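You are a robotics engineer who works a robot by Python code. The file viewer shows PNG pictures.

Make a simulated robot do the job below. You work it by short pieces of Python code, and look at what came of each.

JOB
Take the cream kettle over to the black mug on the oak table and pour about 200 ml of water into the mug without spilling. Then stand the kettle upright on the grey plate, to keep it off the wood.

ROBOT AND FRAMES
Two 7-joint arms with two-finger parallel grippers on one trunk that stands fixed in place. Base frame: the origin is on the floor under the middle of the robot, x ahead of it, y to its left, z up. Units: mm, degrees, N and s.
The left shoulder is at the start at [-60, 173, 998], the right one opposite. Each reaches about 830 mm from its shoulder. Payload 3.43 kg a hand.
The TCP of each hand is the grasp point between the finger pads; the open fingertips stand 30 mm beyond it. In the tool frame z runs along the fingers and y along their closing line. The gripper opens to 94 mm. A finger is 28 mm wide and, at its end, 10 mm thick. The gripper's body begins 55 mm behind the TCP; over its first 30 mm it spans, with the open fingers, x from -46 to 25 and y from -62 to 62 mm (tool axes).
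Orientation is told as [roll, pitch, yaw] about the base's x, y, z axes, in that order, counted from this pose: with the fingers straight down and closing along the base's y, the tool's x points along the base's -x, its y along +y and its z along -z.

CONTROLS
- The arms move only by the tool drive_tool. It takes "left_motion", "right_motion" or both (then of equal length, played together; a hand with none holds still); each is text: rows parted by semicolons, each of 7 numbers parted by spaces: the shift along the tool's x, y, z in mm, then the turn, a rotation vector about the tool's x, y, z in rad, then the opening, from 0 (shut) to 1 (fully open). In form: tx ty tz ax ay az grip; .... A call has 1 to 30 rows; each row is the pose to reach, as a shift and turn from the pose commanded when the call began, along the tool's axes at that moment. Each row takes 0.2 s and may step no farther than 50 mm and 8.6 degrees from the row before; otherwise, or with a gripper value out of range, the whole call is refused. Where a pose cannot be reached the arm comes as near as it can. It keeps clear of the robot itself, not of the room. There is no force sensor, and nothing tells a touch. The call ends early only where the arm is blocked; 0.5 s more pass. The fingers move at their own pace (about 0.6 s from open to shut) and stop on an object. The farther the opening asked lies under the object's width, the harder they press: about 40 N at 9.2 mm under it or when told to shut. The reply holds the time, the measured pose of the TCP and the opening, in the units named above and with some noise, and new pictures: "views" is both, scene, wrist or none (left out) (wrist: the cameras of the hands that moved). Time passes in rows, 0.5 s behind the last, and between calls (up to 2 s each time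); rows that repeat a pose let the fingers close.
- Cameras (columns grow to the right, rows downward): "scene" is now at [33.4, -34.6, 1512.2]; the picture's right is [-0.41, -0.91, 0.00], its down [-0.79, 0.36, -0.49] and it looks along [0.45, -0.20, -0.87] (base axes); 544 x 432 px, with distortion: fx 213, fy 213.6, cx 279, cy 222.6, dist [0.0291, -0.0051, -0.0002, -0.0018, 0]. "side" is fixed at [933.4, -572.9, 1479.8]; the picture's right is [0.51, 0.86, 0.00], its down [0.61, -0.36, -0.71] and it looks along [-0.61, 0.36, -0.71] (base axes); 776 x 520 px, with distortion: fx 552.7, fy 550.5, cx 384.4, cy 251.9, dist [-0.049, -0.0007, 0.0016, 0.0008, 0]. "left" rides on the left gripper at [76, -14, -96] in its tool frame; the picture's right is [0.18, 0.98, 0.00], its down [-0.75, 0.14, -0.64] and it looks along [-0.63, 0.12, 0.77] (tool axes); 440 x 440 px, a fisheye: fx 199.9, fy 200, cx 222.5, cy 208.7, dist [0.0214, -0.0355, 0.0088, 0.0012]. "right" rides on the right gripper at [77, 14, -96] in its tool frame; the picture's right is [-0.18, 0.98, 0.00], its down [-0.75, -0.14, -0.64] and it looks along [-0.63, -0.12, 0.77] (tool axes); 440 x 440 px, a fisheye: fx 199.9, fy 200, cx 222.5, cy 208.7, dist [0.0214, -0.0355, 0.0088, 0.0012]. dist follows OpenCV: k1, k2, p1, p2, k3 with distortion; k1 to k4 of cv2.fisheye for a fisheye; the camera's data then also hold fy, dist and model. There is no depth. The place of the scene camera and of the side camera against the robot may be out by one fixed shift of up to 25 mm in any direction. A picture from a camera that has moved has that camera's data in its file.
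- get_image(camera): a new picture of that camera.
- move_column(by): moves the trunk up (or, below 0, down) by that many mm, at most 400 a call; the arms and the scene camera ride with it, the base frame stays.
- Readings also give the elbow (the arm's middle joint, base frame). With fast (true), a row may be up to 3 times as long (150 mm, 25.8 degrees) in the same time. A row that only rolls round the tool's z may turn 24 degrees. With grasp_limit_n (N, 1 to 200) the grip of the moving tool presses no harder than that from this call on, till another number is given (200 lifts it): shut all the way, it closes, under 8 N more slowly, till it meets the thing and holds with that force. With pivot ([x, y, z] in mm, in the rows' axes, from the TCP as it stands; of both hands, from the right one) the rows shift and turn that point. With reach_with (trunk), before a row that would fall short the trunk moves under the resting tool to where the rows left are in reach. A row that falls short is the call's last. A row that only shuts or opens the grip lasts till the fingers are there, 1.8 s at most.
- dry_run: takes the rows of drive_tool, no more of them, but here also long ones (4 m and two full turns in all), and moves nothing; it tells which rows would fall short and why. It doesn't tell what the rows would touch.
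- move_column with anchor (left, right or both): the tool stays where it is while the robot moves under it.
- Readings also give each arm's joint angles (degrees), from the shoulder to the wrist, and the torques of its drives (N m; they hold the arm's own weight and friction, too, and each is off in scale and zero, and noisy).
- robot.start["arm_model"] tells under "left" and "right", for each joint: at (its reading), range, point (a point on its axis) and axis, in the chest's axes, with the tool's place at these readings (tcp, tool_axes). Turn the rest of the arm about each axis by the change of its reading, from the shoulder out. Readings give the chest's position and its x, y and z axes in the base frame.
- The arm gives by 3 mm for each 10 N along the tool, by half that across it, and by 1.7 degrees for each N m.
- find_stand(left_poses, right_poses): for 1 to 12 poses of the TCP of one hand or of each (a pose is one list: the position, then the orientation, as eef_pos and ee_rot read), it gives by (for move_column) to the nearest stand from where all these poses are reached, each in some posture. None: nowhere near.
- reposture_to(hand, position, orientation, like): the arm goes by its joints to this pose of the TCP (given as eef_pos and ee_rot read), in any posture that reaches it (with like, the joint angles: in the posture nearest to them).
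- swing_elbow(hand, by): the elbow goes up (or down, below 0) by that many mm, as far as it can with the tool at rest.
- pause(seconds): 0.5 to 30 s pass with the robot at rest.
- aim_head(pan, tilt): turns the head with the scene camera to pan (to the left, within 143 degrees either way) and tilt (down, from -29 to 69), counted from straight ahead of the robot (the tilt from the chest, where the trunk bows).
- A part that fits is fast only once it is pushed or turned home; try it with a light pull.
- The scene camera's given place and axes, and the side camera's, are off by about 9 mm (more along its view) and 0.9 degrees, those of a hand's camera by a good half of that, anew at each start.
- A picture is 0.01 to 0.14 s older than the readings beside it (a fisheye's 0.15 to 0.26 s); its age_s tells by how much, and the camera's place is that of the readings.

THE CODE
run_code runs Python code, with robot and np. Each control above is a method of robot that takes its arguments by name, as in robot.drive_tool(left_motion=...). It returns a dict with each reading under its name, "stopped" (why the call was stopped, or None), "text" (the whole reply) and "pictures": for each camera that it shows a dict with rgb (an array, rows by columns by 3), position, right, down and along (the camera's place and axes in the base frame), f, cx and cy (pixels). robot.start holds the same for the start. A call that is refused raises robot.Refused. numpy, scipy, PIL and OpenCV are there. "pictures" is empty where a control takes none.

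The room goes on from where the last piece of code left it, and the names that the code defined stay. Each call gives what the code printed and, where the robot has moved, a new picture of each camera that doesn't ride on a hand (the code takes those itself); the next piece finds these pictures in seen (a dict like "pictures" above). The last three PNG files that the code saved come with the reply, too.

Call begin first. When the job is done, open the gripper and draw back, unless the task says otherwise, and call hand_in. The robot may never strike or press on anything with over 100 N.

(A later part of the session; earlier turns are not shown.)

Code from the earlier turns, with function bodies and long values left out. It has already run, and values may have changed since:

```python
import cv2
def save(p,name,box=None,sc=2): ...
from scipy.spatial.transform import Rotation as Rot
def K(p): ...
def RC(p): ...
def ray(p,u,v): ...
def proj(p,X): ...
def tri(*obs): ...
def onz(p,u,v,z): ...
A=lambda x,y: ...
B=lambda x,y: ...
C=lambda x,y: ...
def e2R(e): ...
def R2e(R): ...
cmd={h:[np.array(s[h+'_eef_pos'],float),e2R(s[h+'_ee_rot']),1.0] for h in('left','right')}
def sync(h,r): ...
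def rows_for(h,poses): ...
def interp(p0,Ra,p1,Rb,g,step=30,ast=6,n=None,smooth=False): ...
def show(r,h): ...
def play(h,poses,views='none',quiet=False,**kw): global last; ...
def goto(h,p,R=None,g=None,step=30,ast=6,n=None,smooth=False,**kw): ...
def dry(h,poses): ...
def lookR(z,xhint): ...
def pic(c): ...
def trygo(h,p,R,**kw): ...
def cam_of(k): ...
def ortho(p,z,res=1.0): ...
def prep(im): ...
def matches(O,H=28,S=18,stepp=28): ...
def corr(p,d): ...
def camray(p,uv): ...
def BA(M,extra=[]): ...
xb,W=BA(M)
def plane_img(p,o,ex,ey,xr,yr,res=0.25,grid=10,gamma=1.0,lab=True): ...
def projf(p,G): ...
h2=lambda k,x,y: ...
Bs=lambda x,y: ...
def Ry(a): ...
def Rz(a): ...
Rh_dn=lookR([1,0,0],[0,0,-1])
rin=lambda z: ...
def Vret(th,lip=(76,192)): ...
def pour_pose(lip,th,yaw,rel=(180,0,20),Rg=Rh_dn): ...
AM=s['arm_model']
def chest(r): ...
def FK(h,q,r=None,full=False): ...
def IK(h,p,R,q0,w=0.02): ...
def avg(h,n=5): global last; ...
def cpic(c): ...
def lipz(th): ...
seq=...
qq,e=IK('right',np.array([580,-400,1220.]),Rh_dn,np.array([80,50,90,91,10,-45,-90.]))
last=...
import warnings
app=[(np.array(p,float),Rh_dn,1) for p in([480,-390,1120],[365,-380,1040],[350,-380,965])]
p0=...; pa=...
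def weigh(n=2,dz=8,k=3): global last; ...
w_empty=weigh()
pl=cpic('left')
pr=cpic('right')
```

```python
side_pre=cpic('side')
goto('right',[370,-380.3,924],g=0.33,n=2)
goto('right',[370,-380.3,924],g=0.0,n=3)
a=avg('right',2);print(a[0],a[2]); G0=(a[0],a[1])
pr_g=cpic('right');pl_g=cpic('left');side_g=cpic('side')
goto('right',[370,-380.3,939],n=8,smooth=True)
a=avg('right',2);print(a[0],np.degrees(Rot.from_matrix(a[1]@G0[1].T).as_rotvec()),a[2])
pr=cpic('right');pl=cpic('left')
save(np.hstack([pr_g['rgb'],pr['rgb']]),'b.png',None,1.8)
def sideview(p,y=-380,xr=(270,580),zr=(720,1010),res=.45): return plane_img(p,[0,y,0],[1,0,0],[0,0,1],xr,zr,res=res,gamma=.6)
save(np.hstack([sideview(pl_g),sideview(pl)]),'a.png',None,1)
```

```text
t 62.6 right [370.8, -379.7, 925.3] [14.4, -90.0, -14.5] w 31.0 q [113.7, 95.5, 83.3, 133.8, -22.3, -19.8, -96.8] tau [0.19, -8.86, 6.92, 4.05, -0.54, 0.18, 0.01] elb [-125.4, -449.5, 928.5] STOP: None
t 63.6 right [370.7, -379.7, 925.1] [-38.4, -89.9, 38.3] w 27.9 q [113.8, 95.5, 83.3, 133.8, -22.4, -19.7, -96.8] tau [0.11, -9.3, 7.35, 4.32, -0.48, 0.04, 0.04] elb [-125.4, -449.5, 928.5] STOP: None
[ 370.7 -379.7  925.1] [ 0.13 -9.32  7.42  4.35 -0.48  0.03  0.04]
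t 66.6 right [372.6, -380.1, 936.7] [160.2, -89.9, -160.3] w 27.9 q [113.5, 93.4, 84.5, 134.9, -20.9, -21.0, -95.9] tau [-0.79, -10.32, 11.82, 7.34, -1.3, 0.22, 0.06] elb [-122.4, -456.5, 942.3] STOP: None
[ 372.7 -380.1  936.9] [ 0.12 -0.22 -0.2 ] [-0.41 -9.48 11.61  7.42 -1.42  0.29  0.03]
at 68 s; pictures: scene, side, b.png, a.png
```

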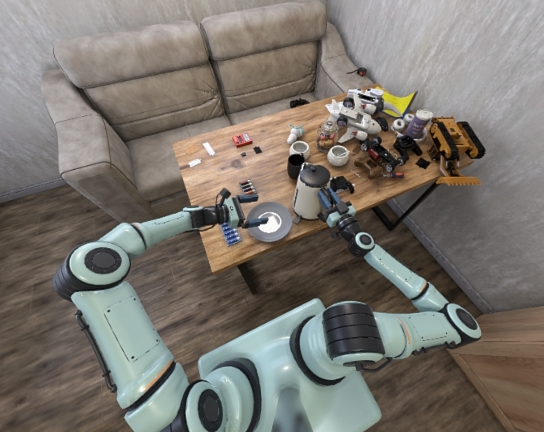

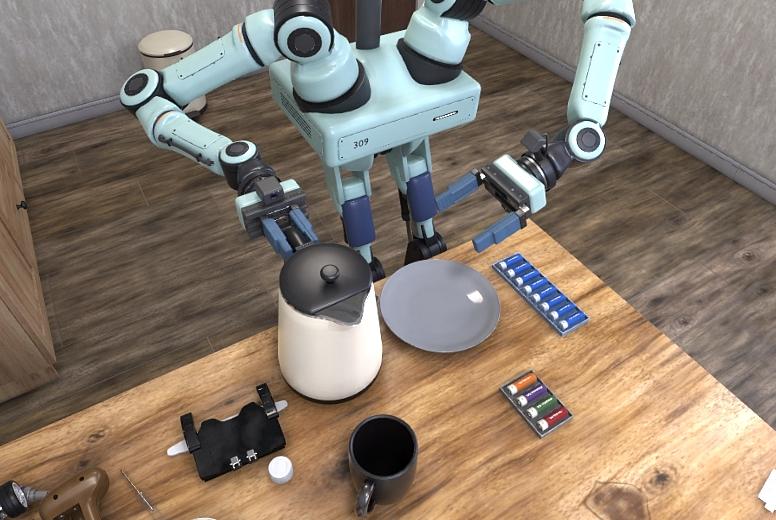

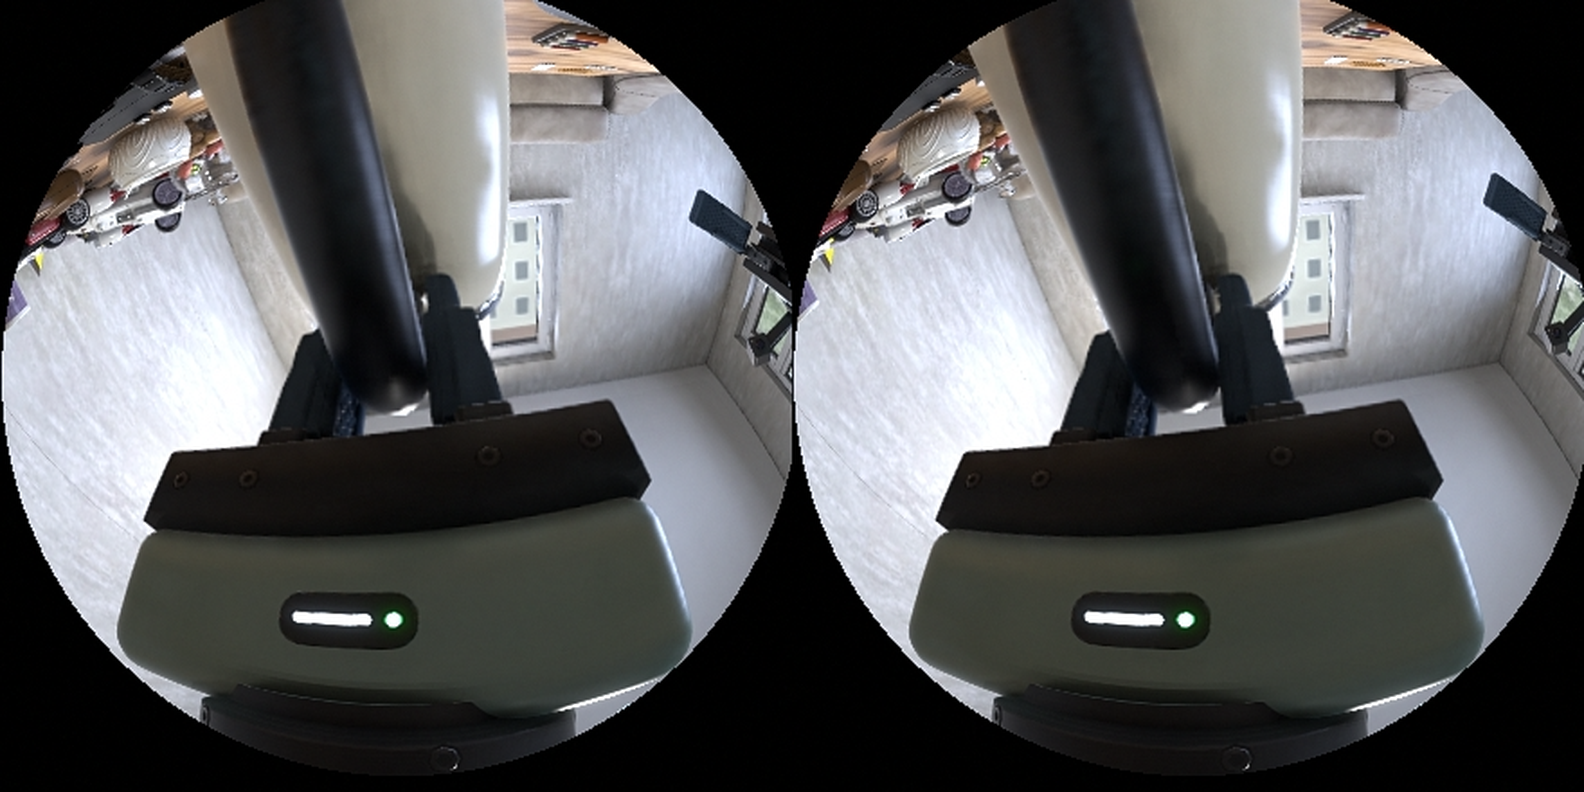

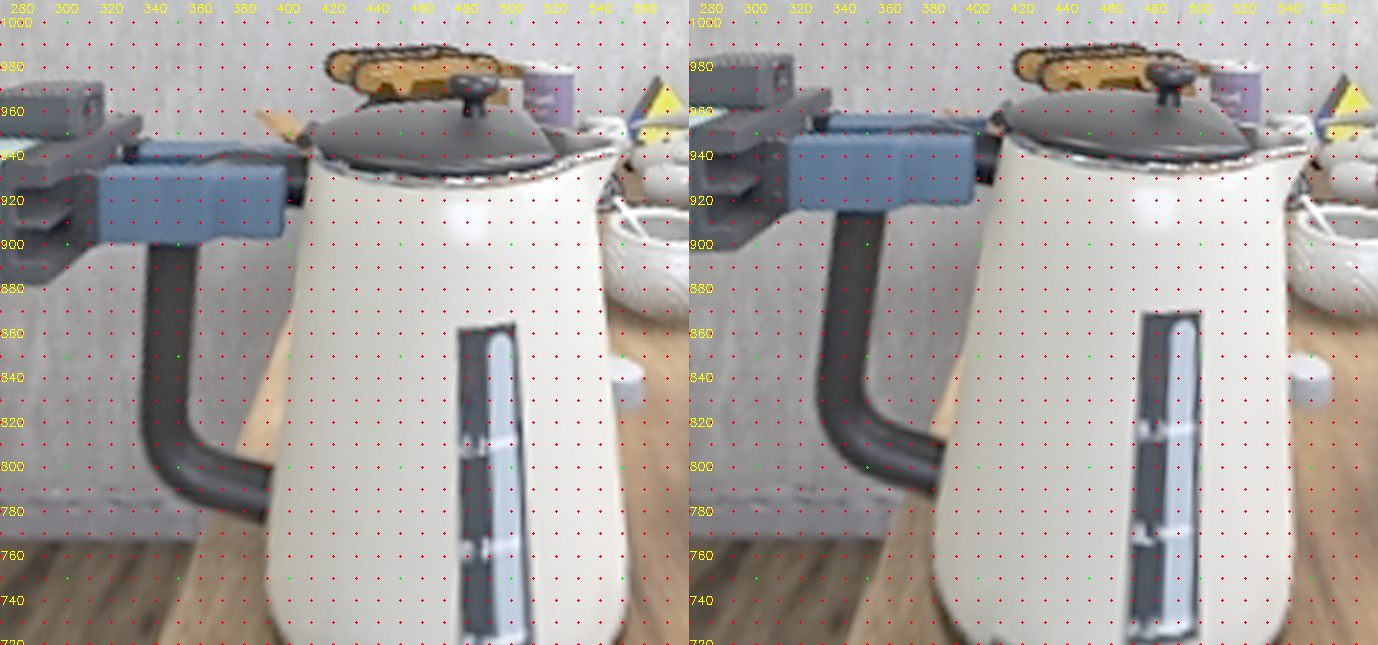

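```python
def loadJ(q):
    # torques needed for a vertical force Fz (N, weight) at TCP, plus moments Mx,My (Nm) of that weight about the TCP
    P,Rt,pts,ax,_=FK('right',q,full=True)
    Jf=np.array([ax[i]@np.cross((P-pts[i])/1000,[0,0,1.]) for i in range(7)])
    return np.c_[Jf,ax[:,0],ax[:,1]]
q=a[3];J=loadJ(q);print(J)
T_e=np.mean([o[1] for o in w_empty],0);q_e=np.array(w_empty[-1][2])
T_g=np.array([0.13,-9.32,7.42,4.35,-0.48,0.03,0.04])
base=T_e*.3+T_g*.7
dT=a[2]-base;print(dT)
wt=1/np.array([.2,.3,.15,.15,.04,.04,.03])
x=np.linalg.lstsq(J*wt[:,None],dT*wt,rcond=None)[0];print(x,J@x)
save(np.hstack([plane_img(pl_g,[0,-330,0],[1,0,0],[0,0,1],(370,570),(730,820),res=.25,gamma=.6),plane_img(pl,[0,-330,0],[1,0,0],[0,0,1],(370,570),(730,820),res=.25,gamma=.6)]),'a.png',None,1)
sn=cpic('side')
save(np.hstack([side_g['rgb'][200:430,250:410],sn['rgb'][200:430,250:410]]),'b.png',None,4)
```

```text
[[-0.12 -0.06  0.34]
 [-0.04  0.91 -0.37]
 [ 0.42 -0.42 -0.84]
 [ 0.22  0.13 -0.43]
 [-0.07  0.93  0.36]
 [ 0.02 -0.   -0.1 ]
 [ 0.    1.   -0.  ]]
[-0.54 -0.05  4.22  3.42 -0.92  0.25 -0.01]
[10.28 -0.   -0.42] [-1.39 -0.26  4.63  2.46 -0.9   0.26 -0.  ]
at 68 s; pictures: a.png, b.png
```

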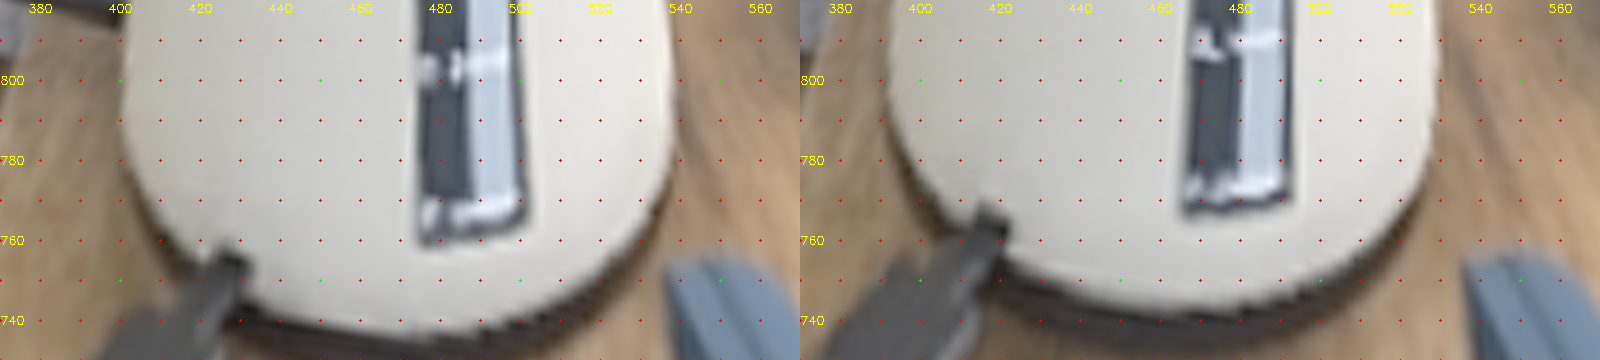

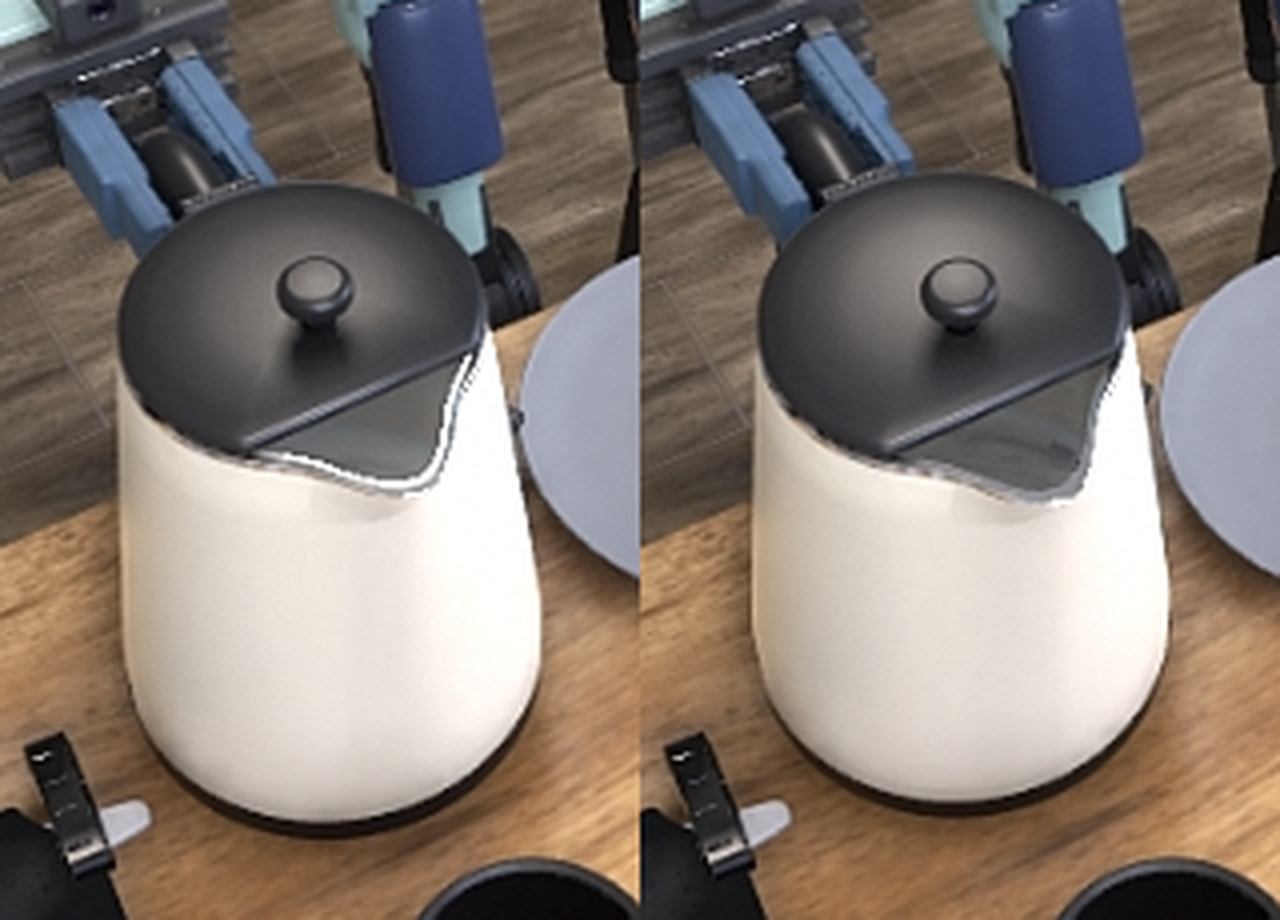

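```python
pl1,pr1=pl,pr
goto('right',[370,-380.3,950],n=6,smooth=True)
a=avg('right',3);print(a[0],np.degrees(Rot.from_matrix(a[1]@G0[1].T).as_rotvec()),a[2])
pr=cpic('right');pl=cpic('left')
save(np.hstack([pr1['rgb'],pr['rgb']]),'b.png',None,1.8)
save(np.hstack([sideview(pl1),sideview(pl)]),'a.png',None,1)
```

```text
t 69.2 right [370.1, -380.5, 948.5] [-179.3, -90.0, 179.1] w 27.9 q [113.6, 92.2, 86.0, 135.9, -17.8, -21.7, -97.2] tau [-0.64, -9.91, 11.77, 7.04, -1.33, 0.28, 0.01] elb [-125.3, -458.0, 948.1] STOP: None
[ 370.13 -380.5   948.53] [ 0.09 -0.22 -0.07] [-0.44 -9.54 11.43  6.74 -1.4   0.33  0.04]
at 71 s; pictures: scene, side, b.png, a.png
```

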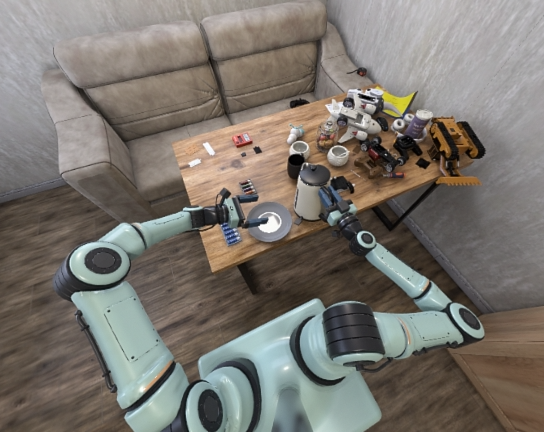

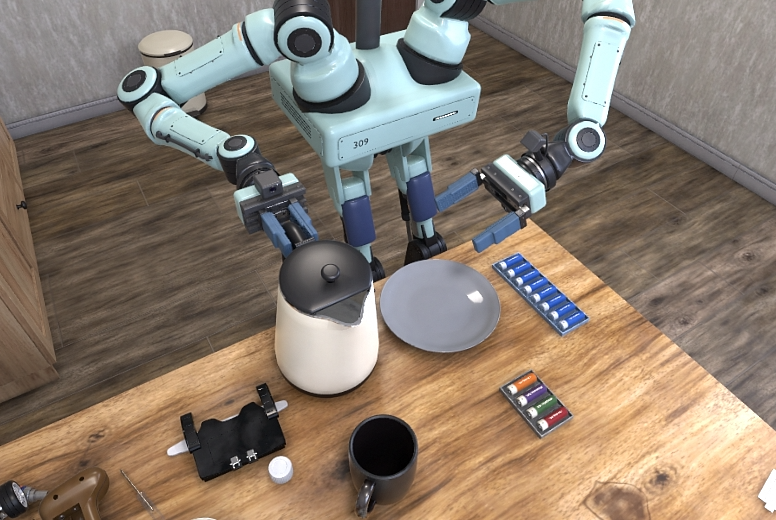

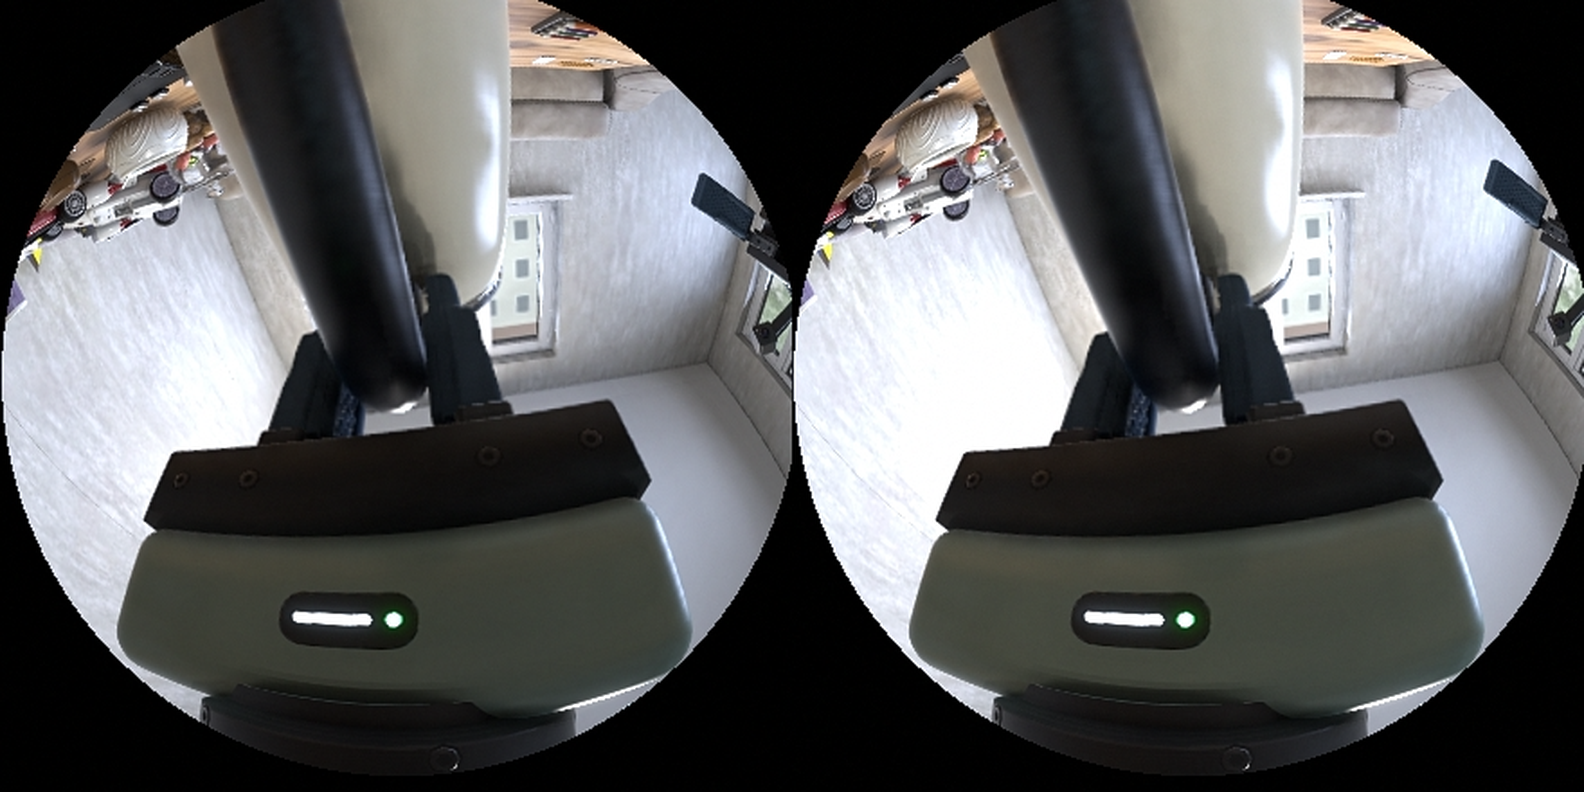

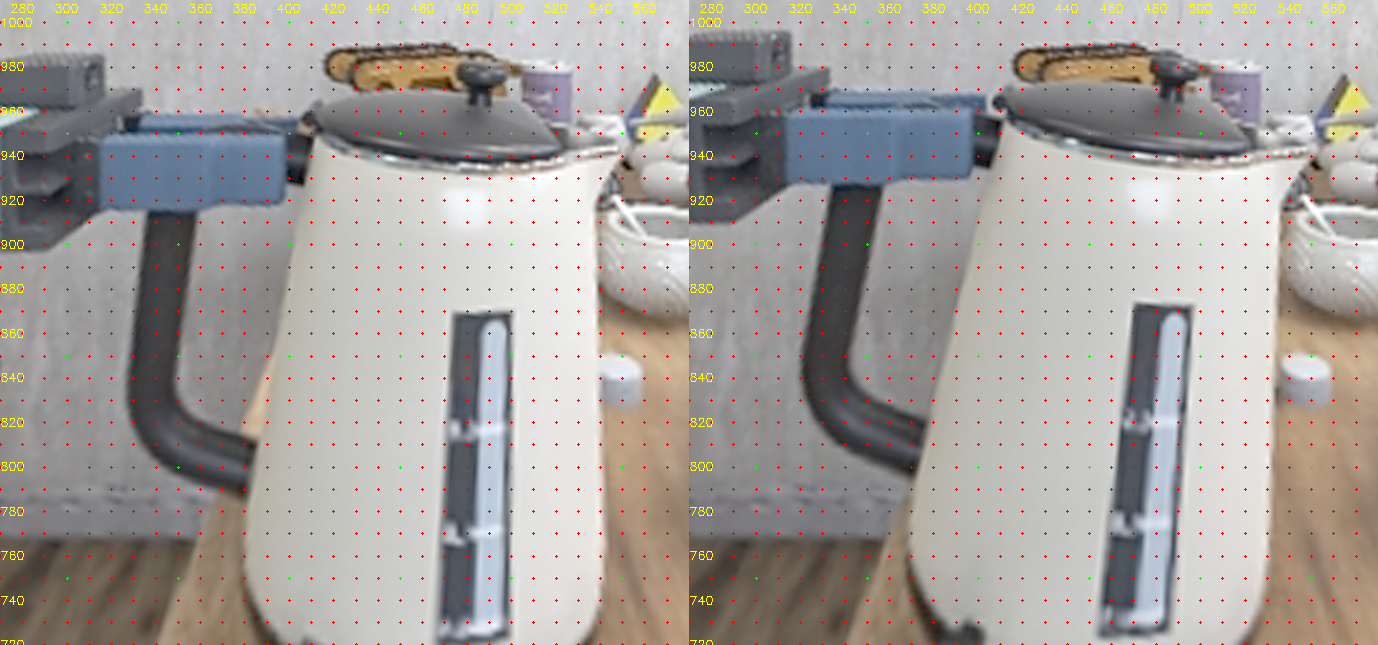

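```python
def J6(q):
    P,Rt,pts,ax,_=FK('right',q,full=True)
    return np.c_[np.array([np.cross(ax[i],(P-pts[i])/1000) for i in range(7)]),ax]
J=J6(a[3]);print(J)
dT=a[2]-(T_e*.57+T_g*.43);print(dT)
for cols in([0,2,4],[0,1,2,4],[0,1,2,3,4,5]):
    x=np.linalg.lstsq(J[:,cols]*wt[:,None],dT*wt,rcond=None)[0];print(cols,x,J[:,cols]@x)
sn=cpic('side');save(sn['rgb'][170:290,240:360],'a.png',None,8)
scn=cpic('scene');save(scn['rgb'][150:250,280:380],'b.png',None,8)
save(pr['rgb'][120:270,140:300],'c.png',None,6)
```

```text
[[-0.23 -0.37 -0.12 -0.06  0.34 -0.94]
 [ 0.    0.02 -0.04  0.91 -0.37 -0.2 ]
 [ 0.03 -0.17  0.42 -0.42 -0.85 -0.32]
 [-0.07  0.45  0.21  0.11 -0.4   0.91]
 [ 0.    0.01 -0.08  0.93  0.37  0.05]
 [ 0.    0.2   0.03 -0.   -0.13  0.99]
 [-0.   -0.    0.    1.   -0.    0.  ]]
[-0.57 -0.02  4.06  3.06 -0.87  0.27  0.01]
[0, 2, 4] [-4.72 10.   -0.34] [-0.23 -0.29  4.33  2.55 -0.88  0.3   0.  ]
[0, 1, 2, 4] [-4.78  0.33 10.06 -0.28] [-0.32 -0.3   4.24  2.69 -0.86  0.36  0.  ]
[0, 1, 2, 3, 4, 5] [-4.75  2.13  9.73  0.01 -0.42 -0.47] [-0.57 -0.09  4.05  3.06 -0.88  0.27  0.01]
at 71 s; pictures: a.png, b.png, c.png
```

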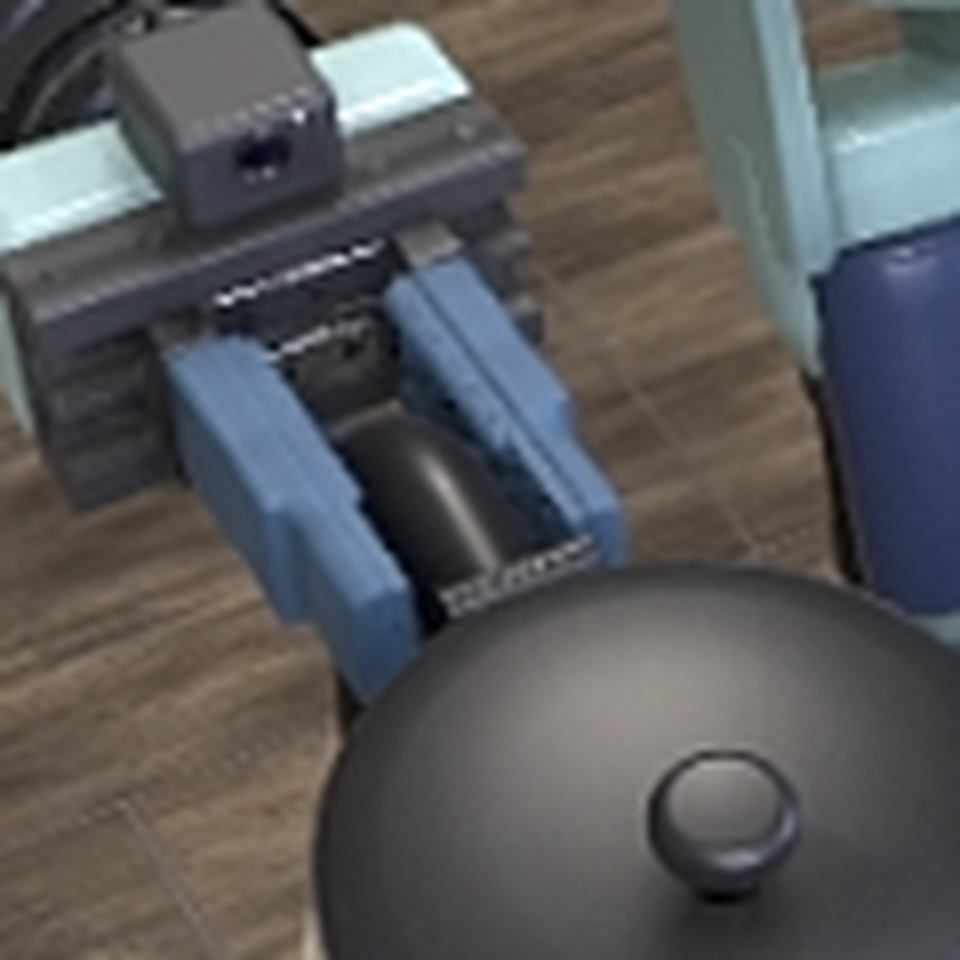

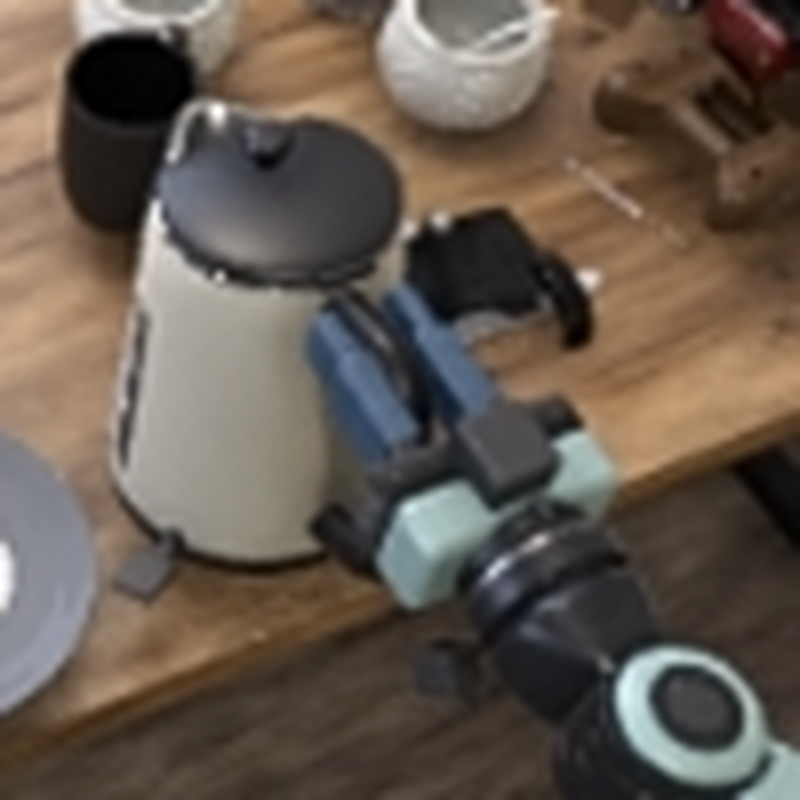

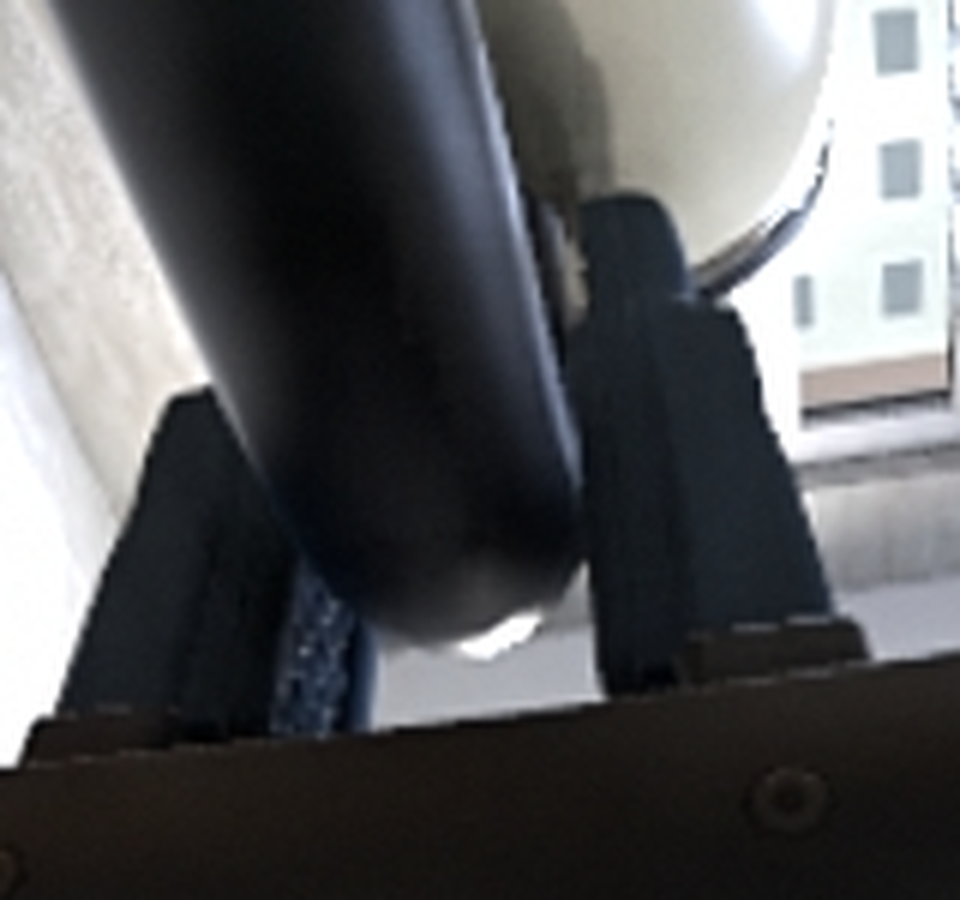

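```python
E=np.array([517.7,0,751.]);piv=np.array([358,0,943.5]);ps=[]
for t in (1-np.cos(np.pi*np.arange(1,13)/12))/2:
    d=Ry(-8*t)@(piv-E)+E-piv
    ps.append((np.array([370,-380.3,950])+d+[0,0,-2.0*t],Rh_dn,0.0))
print(ps[-1][0])
play('right',ps)
a=avg('right',2);print(a[0],a[2])
pl=cpic('left');save(np.hstack([sideview(pl_g),sideview(pl)]),'a.png',None,1)
```

```text
[ 344.76 -380.3   923.9 ]
t 73.4 right [346.9, -379.8, 924.6] [177.5, -89.6, -177.8] w 27.9 q [119.1, 97.1, 83.0, 136.8, -22.5, -17.2, -98.3] tau [1.01, -8.62, 8.92, 7.0, -0.92, 0.39, 0.04] elb [-150.1, -436.7, 931.7] STOP: None
[ 346.9 -379.8  924.6] [ 0.82 -9.53  8.73  6.8  -0.71  0.27  0.03]
at 74 s; pictures: scene, side, a.png
```

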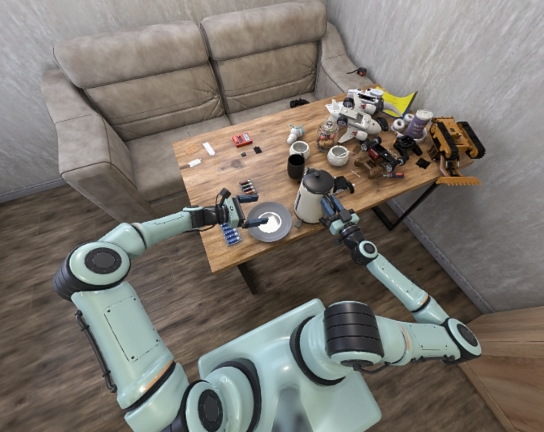

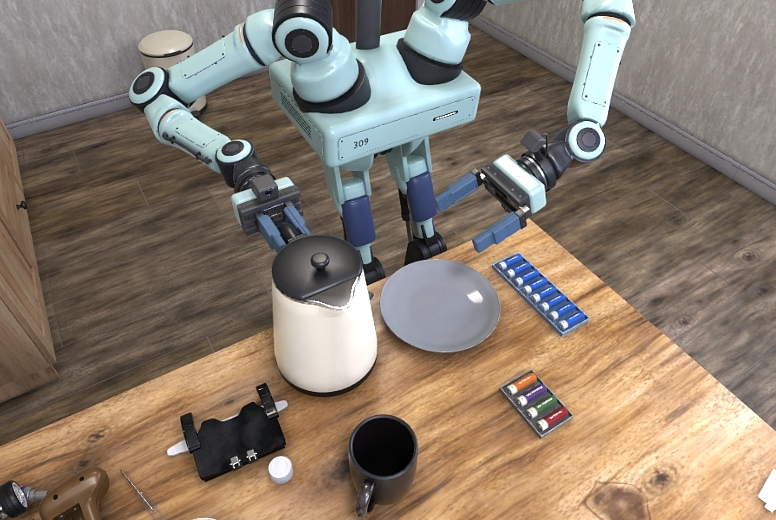

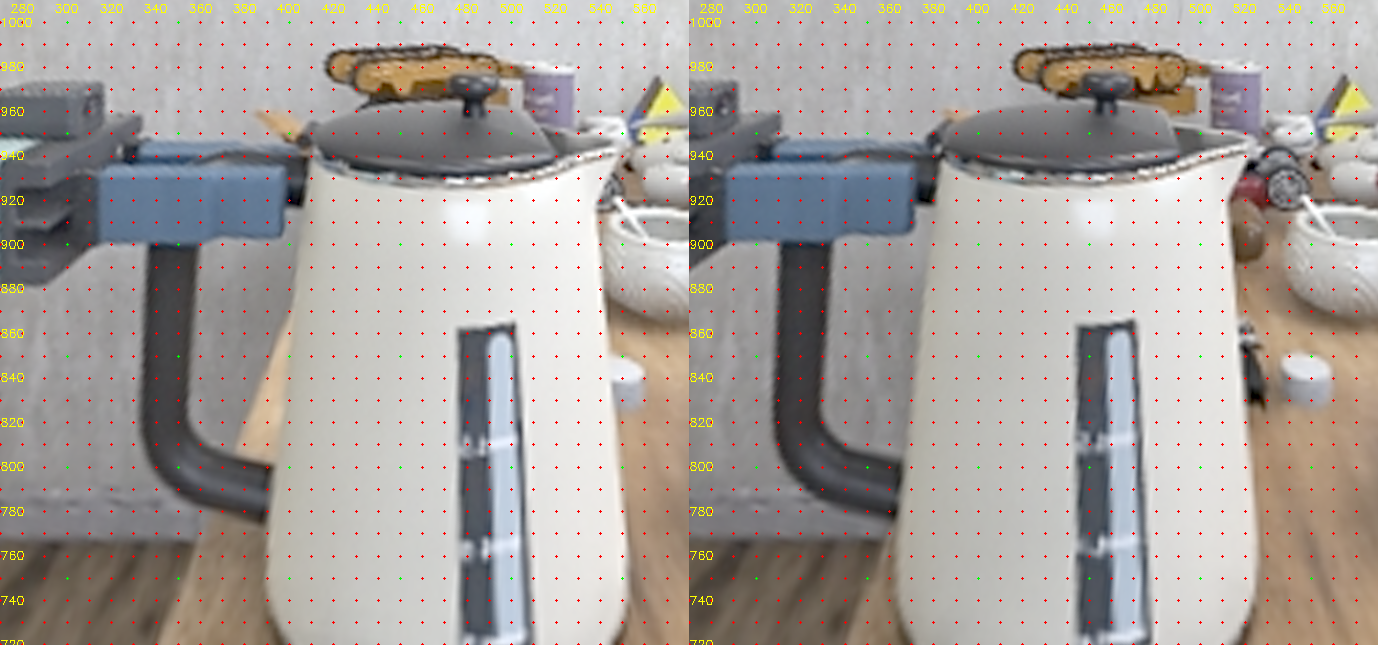

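```python
goto('right',[346,-380.3,923.5],g=0.33,n=2)
goto('right',[346,-380.3,923.5],g=0.7,n=3)
ims=[]
for g_ in(0.3,0.1,0.0):
    r=goto('left',cmd['left'][0],g=g_,n=4)
    p=pic('left');sn=pic('side');ims.append(np.hstack([cv2.resize(p['rgb'][130:260,170:300],None,fx=4,fy=4,interpolation=cv2.INTER_CUBIC),cv2.resize(sn['rgb'][165:252,435:522],(520,520),interpolation=cv2.INTER_CUBIC)]))
save(np.vstack(ims),'a.png',None,1)
```

```text
t 75.2 right [345.4, -379.9, 925.0] [65.1, -89.8, -65.2] w 30.9 q [119.1, 96.5, 82.8, 137.0, -22.1, -17.6, -98.0] tau [0.12, -9.41, 6.54, 4.3, -0.31, 0.1, 0.04] elb [-151.5, -439.0, 929.3] STOP: None
t 76.1 right [345.4, -379.9, 925.0] [61.9, -89.7, -62.1] w 65.9 q [119.1, 96.5, 82.8, 137.0, -22.1, -17.6, -98.0] tau [0.42, -8.7, 6.8, 4.67, -0.41, 0.13, 0.03] elb [-151.5, -439.0, 929.3] STOP: None
t 77.5 left [441.6, -121.2, 921.0] [-1.0, 70.6, 86.1] w 28.3 q [5.6, 57.7, 22.5, 90.7, 51.4, 41.6, 48.7] tau [-5.98, -14.07, 6.57, -2.54, 0.6, 0.79, 0.0] elb [281.9, 238.6, 1170.7] STOP: None
t 78.7 left [441.6, -121.2, 921.0] [-1.0, 70.6, 86.1] w 10.2 q [5.6, 57.7, 22.5, 90.7, 51.4, 41.6, 48.7] tau [-6.12, -14.27, 6.4, -2.63, 0.62, 0.85, -0.04] elb [281.9, 238.6, 1170.7] STOP: None
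t 79.9 left [441.6, -121.2, 921.0] [-1.0, 70.6, 86.1] w 0.2 q [5.6, 57.7, 22.5, 90.7, 51.4, 41.6, 48.7] tau [-6.11, -14.18, 6.6, -2.42, 0.64, 0.76, -0.01] elb [281.9, 238.6, 1170.7] STOP: None
at 80 s; pictures: scene, side, a.png
```

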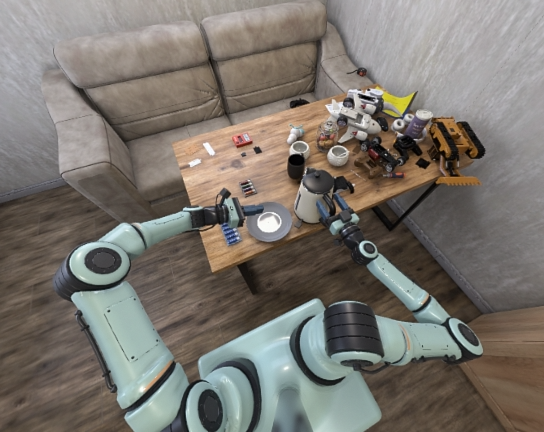

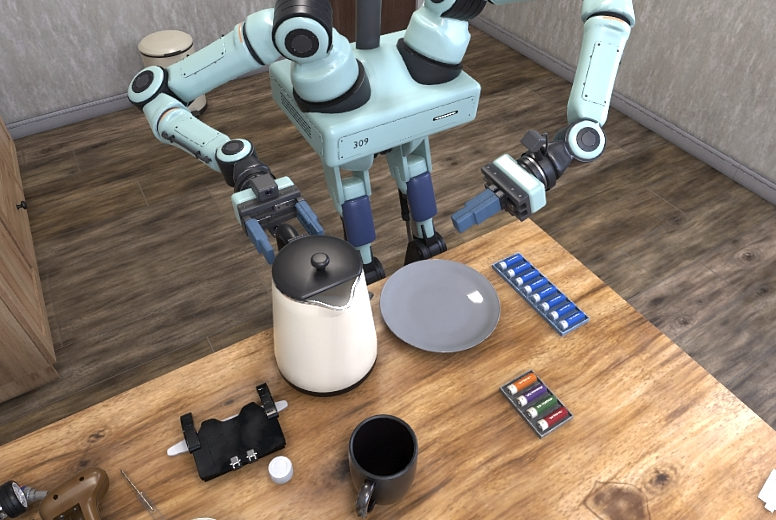

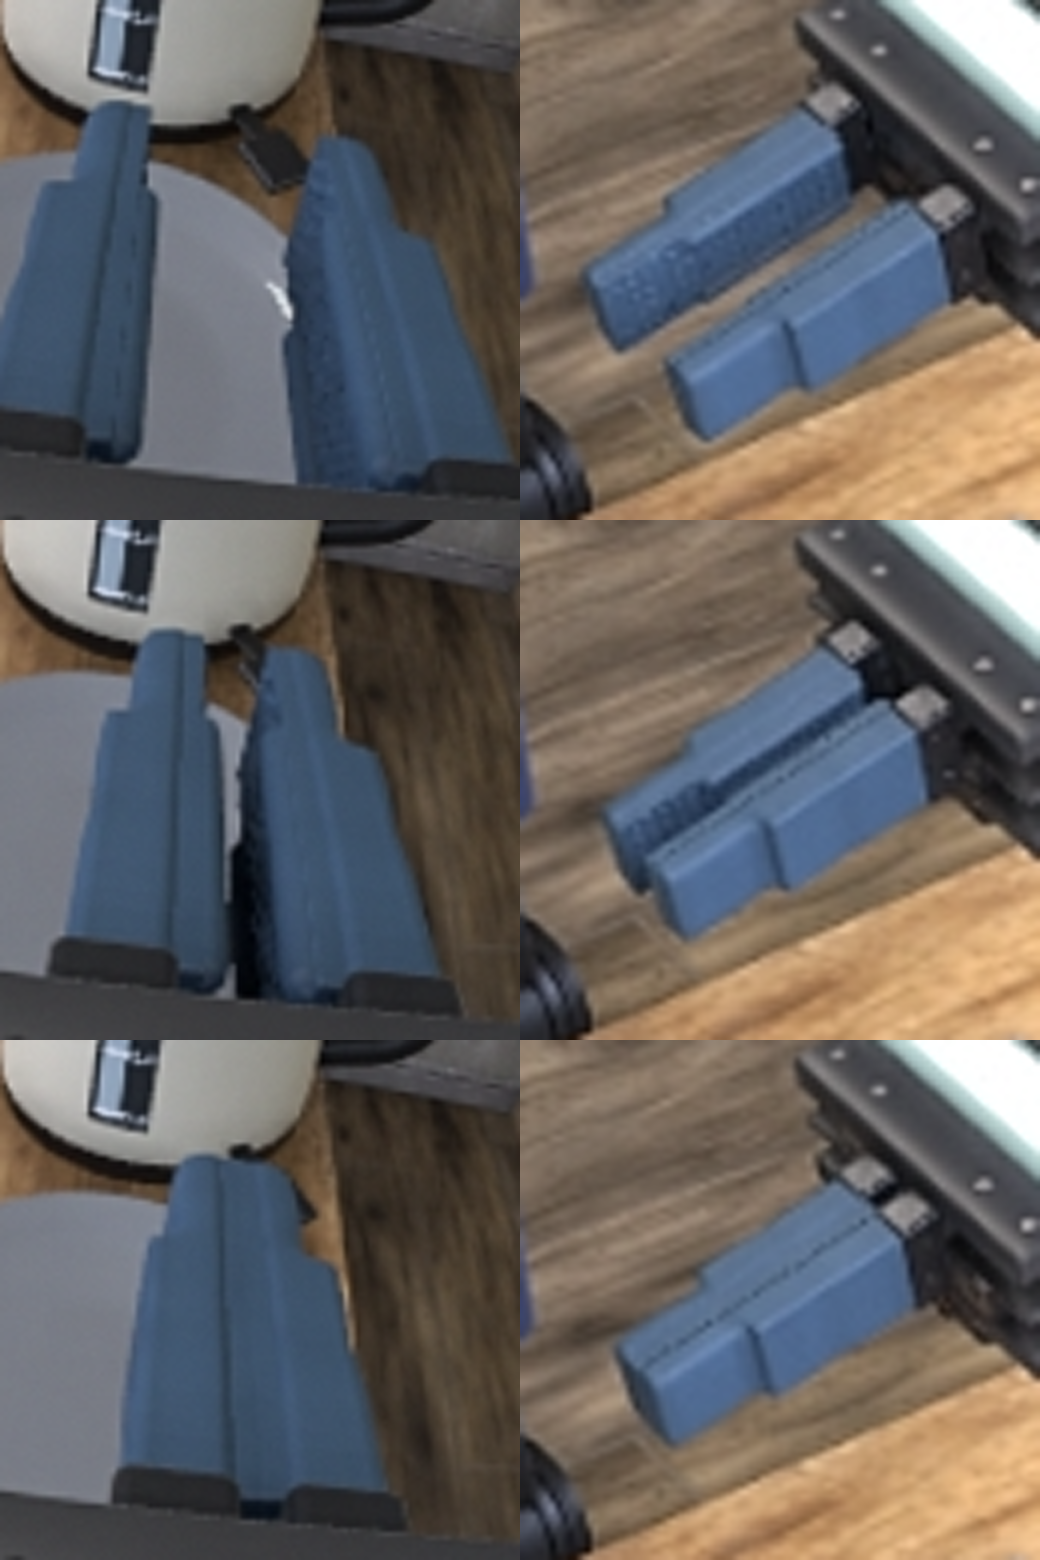

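```python
goto('left',cmd['left'][0],g=1.0,n=3,quiet=True)
KX=447.
def side_pose(sgn,camup,base=None,yaw=0,th=0,lip=None,dz=-12,gz=140):
    Rg=lookR([0,sgn,0],[0,0,1 if camup else -1]); tk=np.array([-123.5,-sgn*dz,gz])
    Rk=Rz(yaw)@Ry(th)
    if lip is not None: base=np.array(lip,float)-Rk@[79,0,193]
    return np.array(base,float)+Rk@tk,Rk@Rg
rng=np.random.default_rng(0)
lo,hi=np.array(AM['right']['range']).T
def allIK(p,R,n=40):
    out=[]
    for i in range(n):
        q,e=IK('right',p,R,rng.uniform(lo,hi)*.8,w=0.005)
        if e<1: out.append((np.minimum(q-lo,hi-q).min(),q))
    out.sort(key=lambda t:-t[0]);return out
for sgn in(1,-1):
  for cu in(1,0):
    p,R=side_pose(sgn,cu,[KX,-380,751]);o=allIK(p,R);print('== sgn',sgn,'camup',cu,p,len(o))
    for m,q in o[:4]: print('  ',round(m),q.round(),FK('right',q,full=True)[2][3].round())
```

```text
== sgn 1 camup 1 [ 323.5 -368.   891. ] 31
   13 [ 73.  66.  47.  68.  13. 102.  53.] [  93. -477. 1056.]
   13 [ 72.  66.  44.  68.  15. 102.  51.] [  96. -476. 1061.]
   12 [ 71.  64.  41.  68.  17. 103.  50.] [ 102. -473. 1066.]
   10 [ 66.  61.  30.  68.  24. 105.  44.] [ 119. -465. 1082.]
== sgn 1 camup 0 [ 323.5 -368.   891. ] 27
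   14 [  76.   70.   55.   68.    7.  101. -122.] [  80. -481. 1040.]
   13 [  75.   68.   51.   68.   10.  102. -125.] [  86. -479. 1047.]
   13 [  75.   68.   50.   68.   10.  102. -125.] [  87. -479. 1049.]
   13 [  73.   66.   46.   68.   13.  102. -127.] [  93. -477. 1057.]
== sgn -1 camup 1 [ 323.5 -392.   891. ] 11
   30 [-25.  67. -41. 117. -83.  73.  -2.] [ 276. -104. 1175.]
   30 [-25.  67. -41. 117. -83.  73.  -2.] [ 276. -105. 1175.]
   30 [-24.  66. -40. 117. -84.  75.  -2.] [ 277. -113. 1178.]
   30 [-24.  66. -40. 117. -84.  74.  -2.] [ 277. -110. 1177.]
== sgn -1 camup 0 [ 323.5 -392.   891. ] 20
   30 [-40.  85. -61. 117. 114. -49. -10.] [ 251.   -3. 1117.]
   30 [-35.  77. -54. 117. 106. -58.  -6.] [ 264.  -39. 1145.]
   30 [-33.  74. -51. 117. 104. -62.  -5.] [ 268.  -56. 1155.]
   30 [-31.  72. -49. 117. 102. -65.  -4.] [ 271.  -67. 1161.]
at 81 s; pictures: scene, side
```

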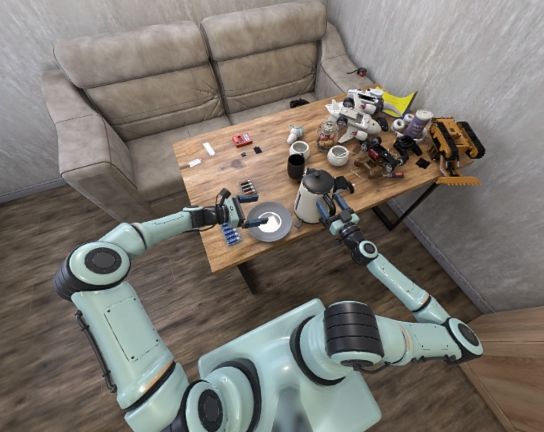

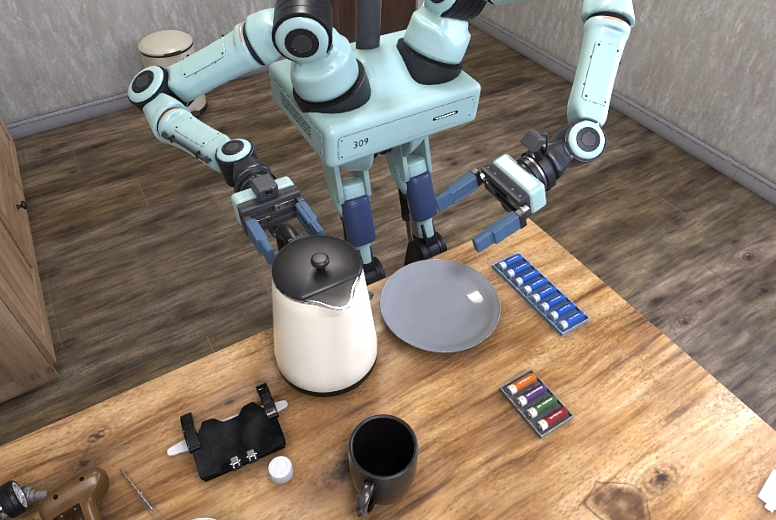

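```python
print('cabinet foot',onz(W['side'],57,372,0),onz(W['side'],56,398,0))
print('cabinet top',tri((W['scene'],450,343),h2('l6',815,215)), tri(h2('l1',790,185),h2('l6',815,215),h2('l2',757,152)))
pa=interp(cmd['right'][0],Rh_dn,[342,-380.3,985],Rh_dn,0.7,step=15)
pa+=interp(pa[-1][0],Rh_dn,[350,-430,1050],Rh_dn,0.7,step=20)
pa+=interp(pa[-1][0],Rh_dn,[380,-480,1120],Rh_dn,0.7,step=25)
r=dry('right',pa)
if 'every row' in r['text']: play('right',pa)
```

```text
cabinet foot [-407.28 -955.37    0.  ] [-310.75 -972.27    0.  ]
cabinet top (array([ -24.63, -501.66,  911.32]), [151.6, 151.6]) (array([ -421.07, -1397.01,   788.13]), [2.8, 3.7, 2.2])
every row is in reach
t 84.7 right [380.8, -482.2, 1119.7] [55.5, -89.8, -55.7] w 65.9 q [118.9, 63.9, 107.7, 120.9, -0.1, -5.9, -78.8] tau [-0.21, -11.25, 8.86, -2.5, -0.04, -0.19, 0.04] elb [-123.5, -475.3, 1117.9] STOP: None
at 85 s; pictures: scene, side
```

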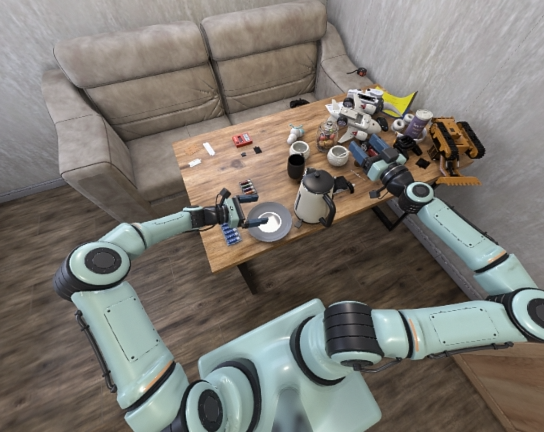

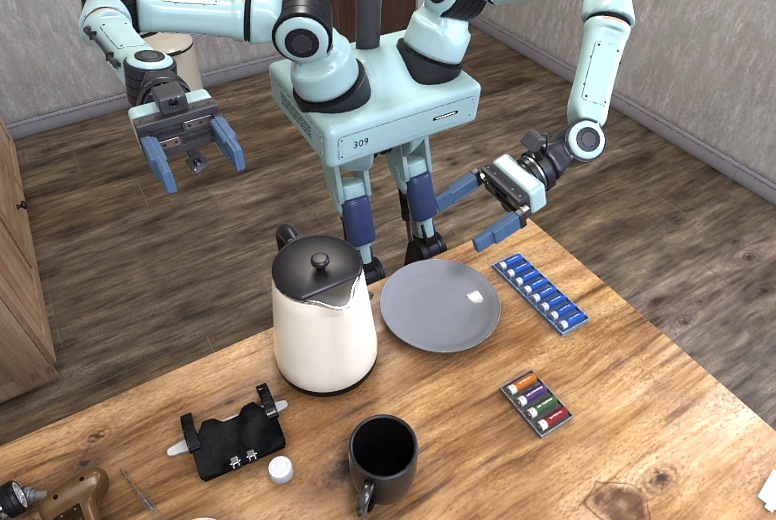

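```python
Pt=np.array([350,-400,1120.]);Rt=Rz(55)@Rh_dn
qq,e=IK('right',Pt,Rt,np.array([95,62,100,95,0,55,-80.]));print(qq.round(),e)
r=robot.reposture_to(hand='right',position=list(Pt),orientation=[0,-90,55],like=[float(x) for x in qq]);last=r;show(r,'right')
print(np.abs(e2R([0,-90,55])-Rt).max())
cmd['right'][0]=Pt;cmd['right'][1]=Rt
# measure kettle anew
robot.pause(seconds=.5);pl=cpic('left');sn=cpic('side')
save(np.hstack([sideview(pl,xr=(280,560),zr=(740,1000),res=.35),plane_img(sn,[0,0,943],[1,0,0],[0,1,0],(320,560),(-510,-250),res=.35,gamma=.7)]),'a.png',None,1)
```

```text
[104.  67. 105.  95.   2.  63. -84.] 0.0012699102980236222
t 86.9 right [350.9, -401.0, 1120.3] [-33.6, -89.9, 88.4] w 65.9 q [104.7, 64.3, 102.3, 94.7, 5.8, 62.6, -87.1] tau [-0.68, -12.97, 8.5, -1.45, 1.39, 0.02, 0.03] elb [-58.6, -493.7, 1102.7] STOP: None
1.1102230246251565e-16
at 87 s; pictures: scene, side, a.png
```

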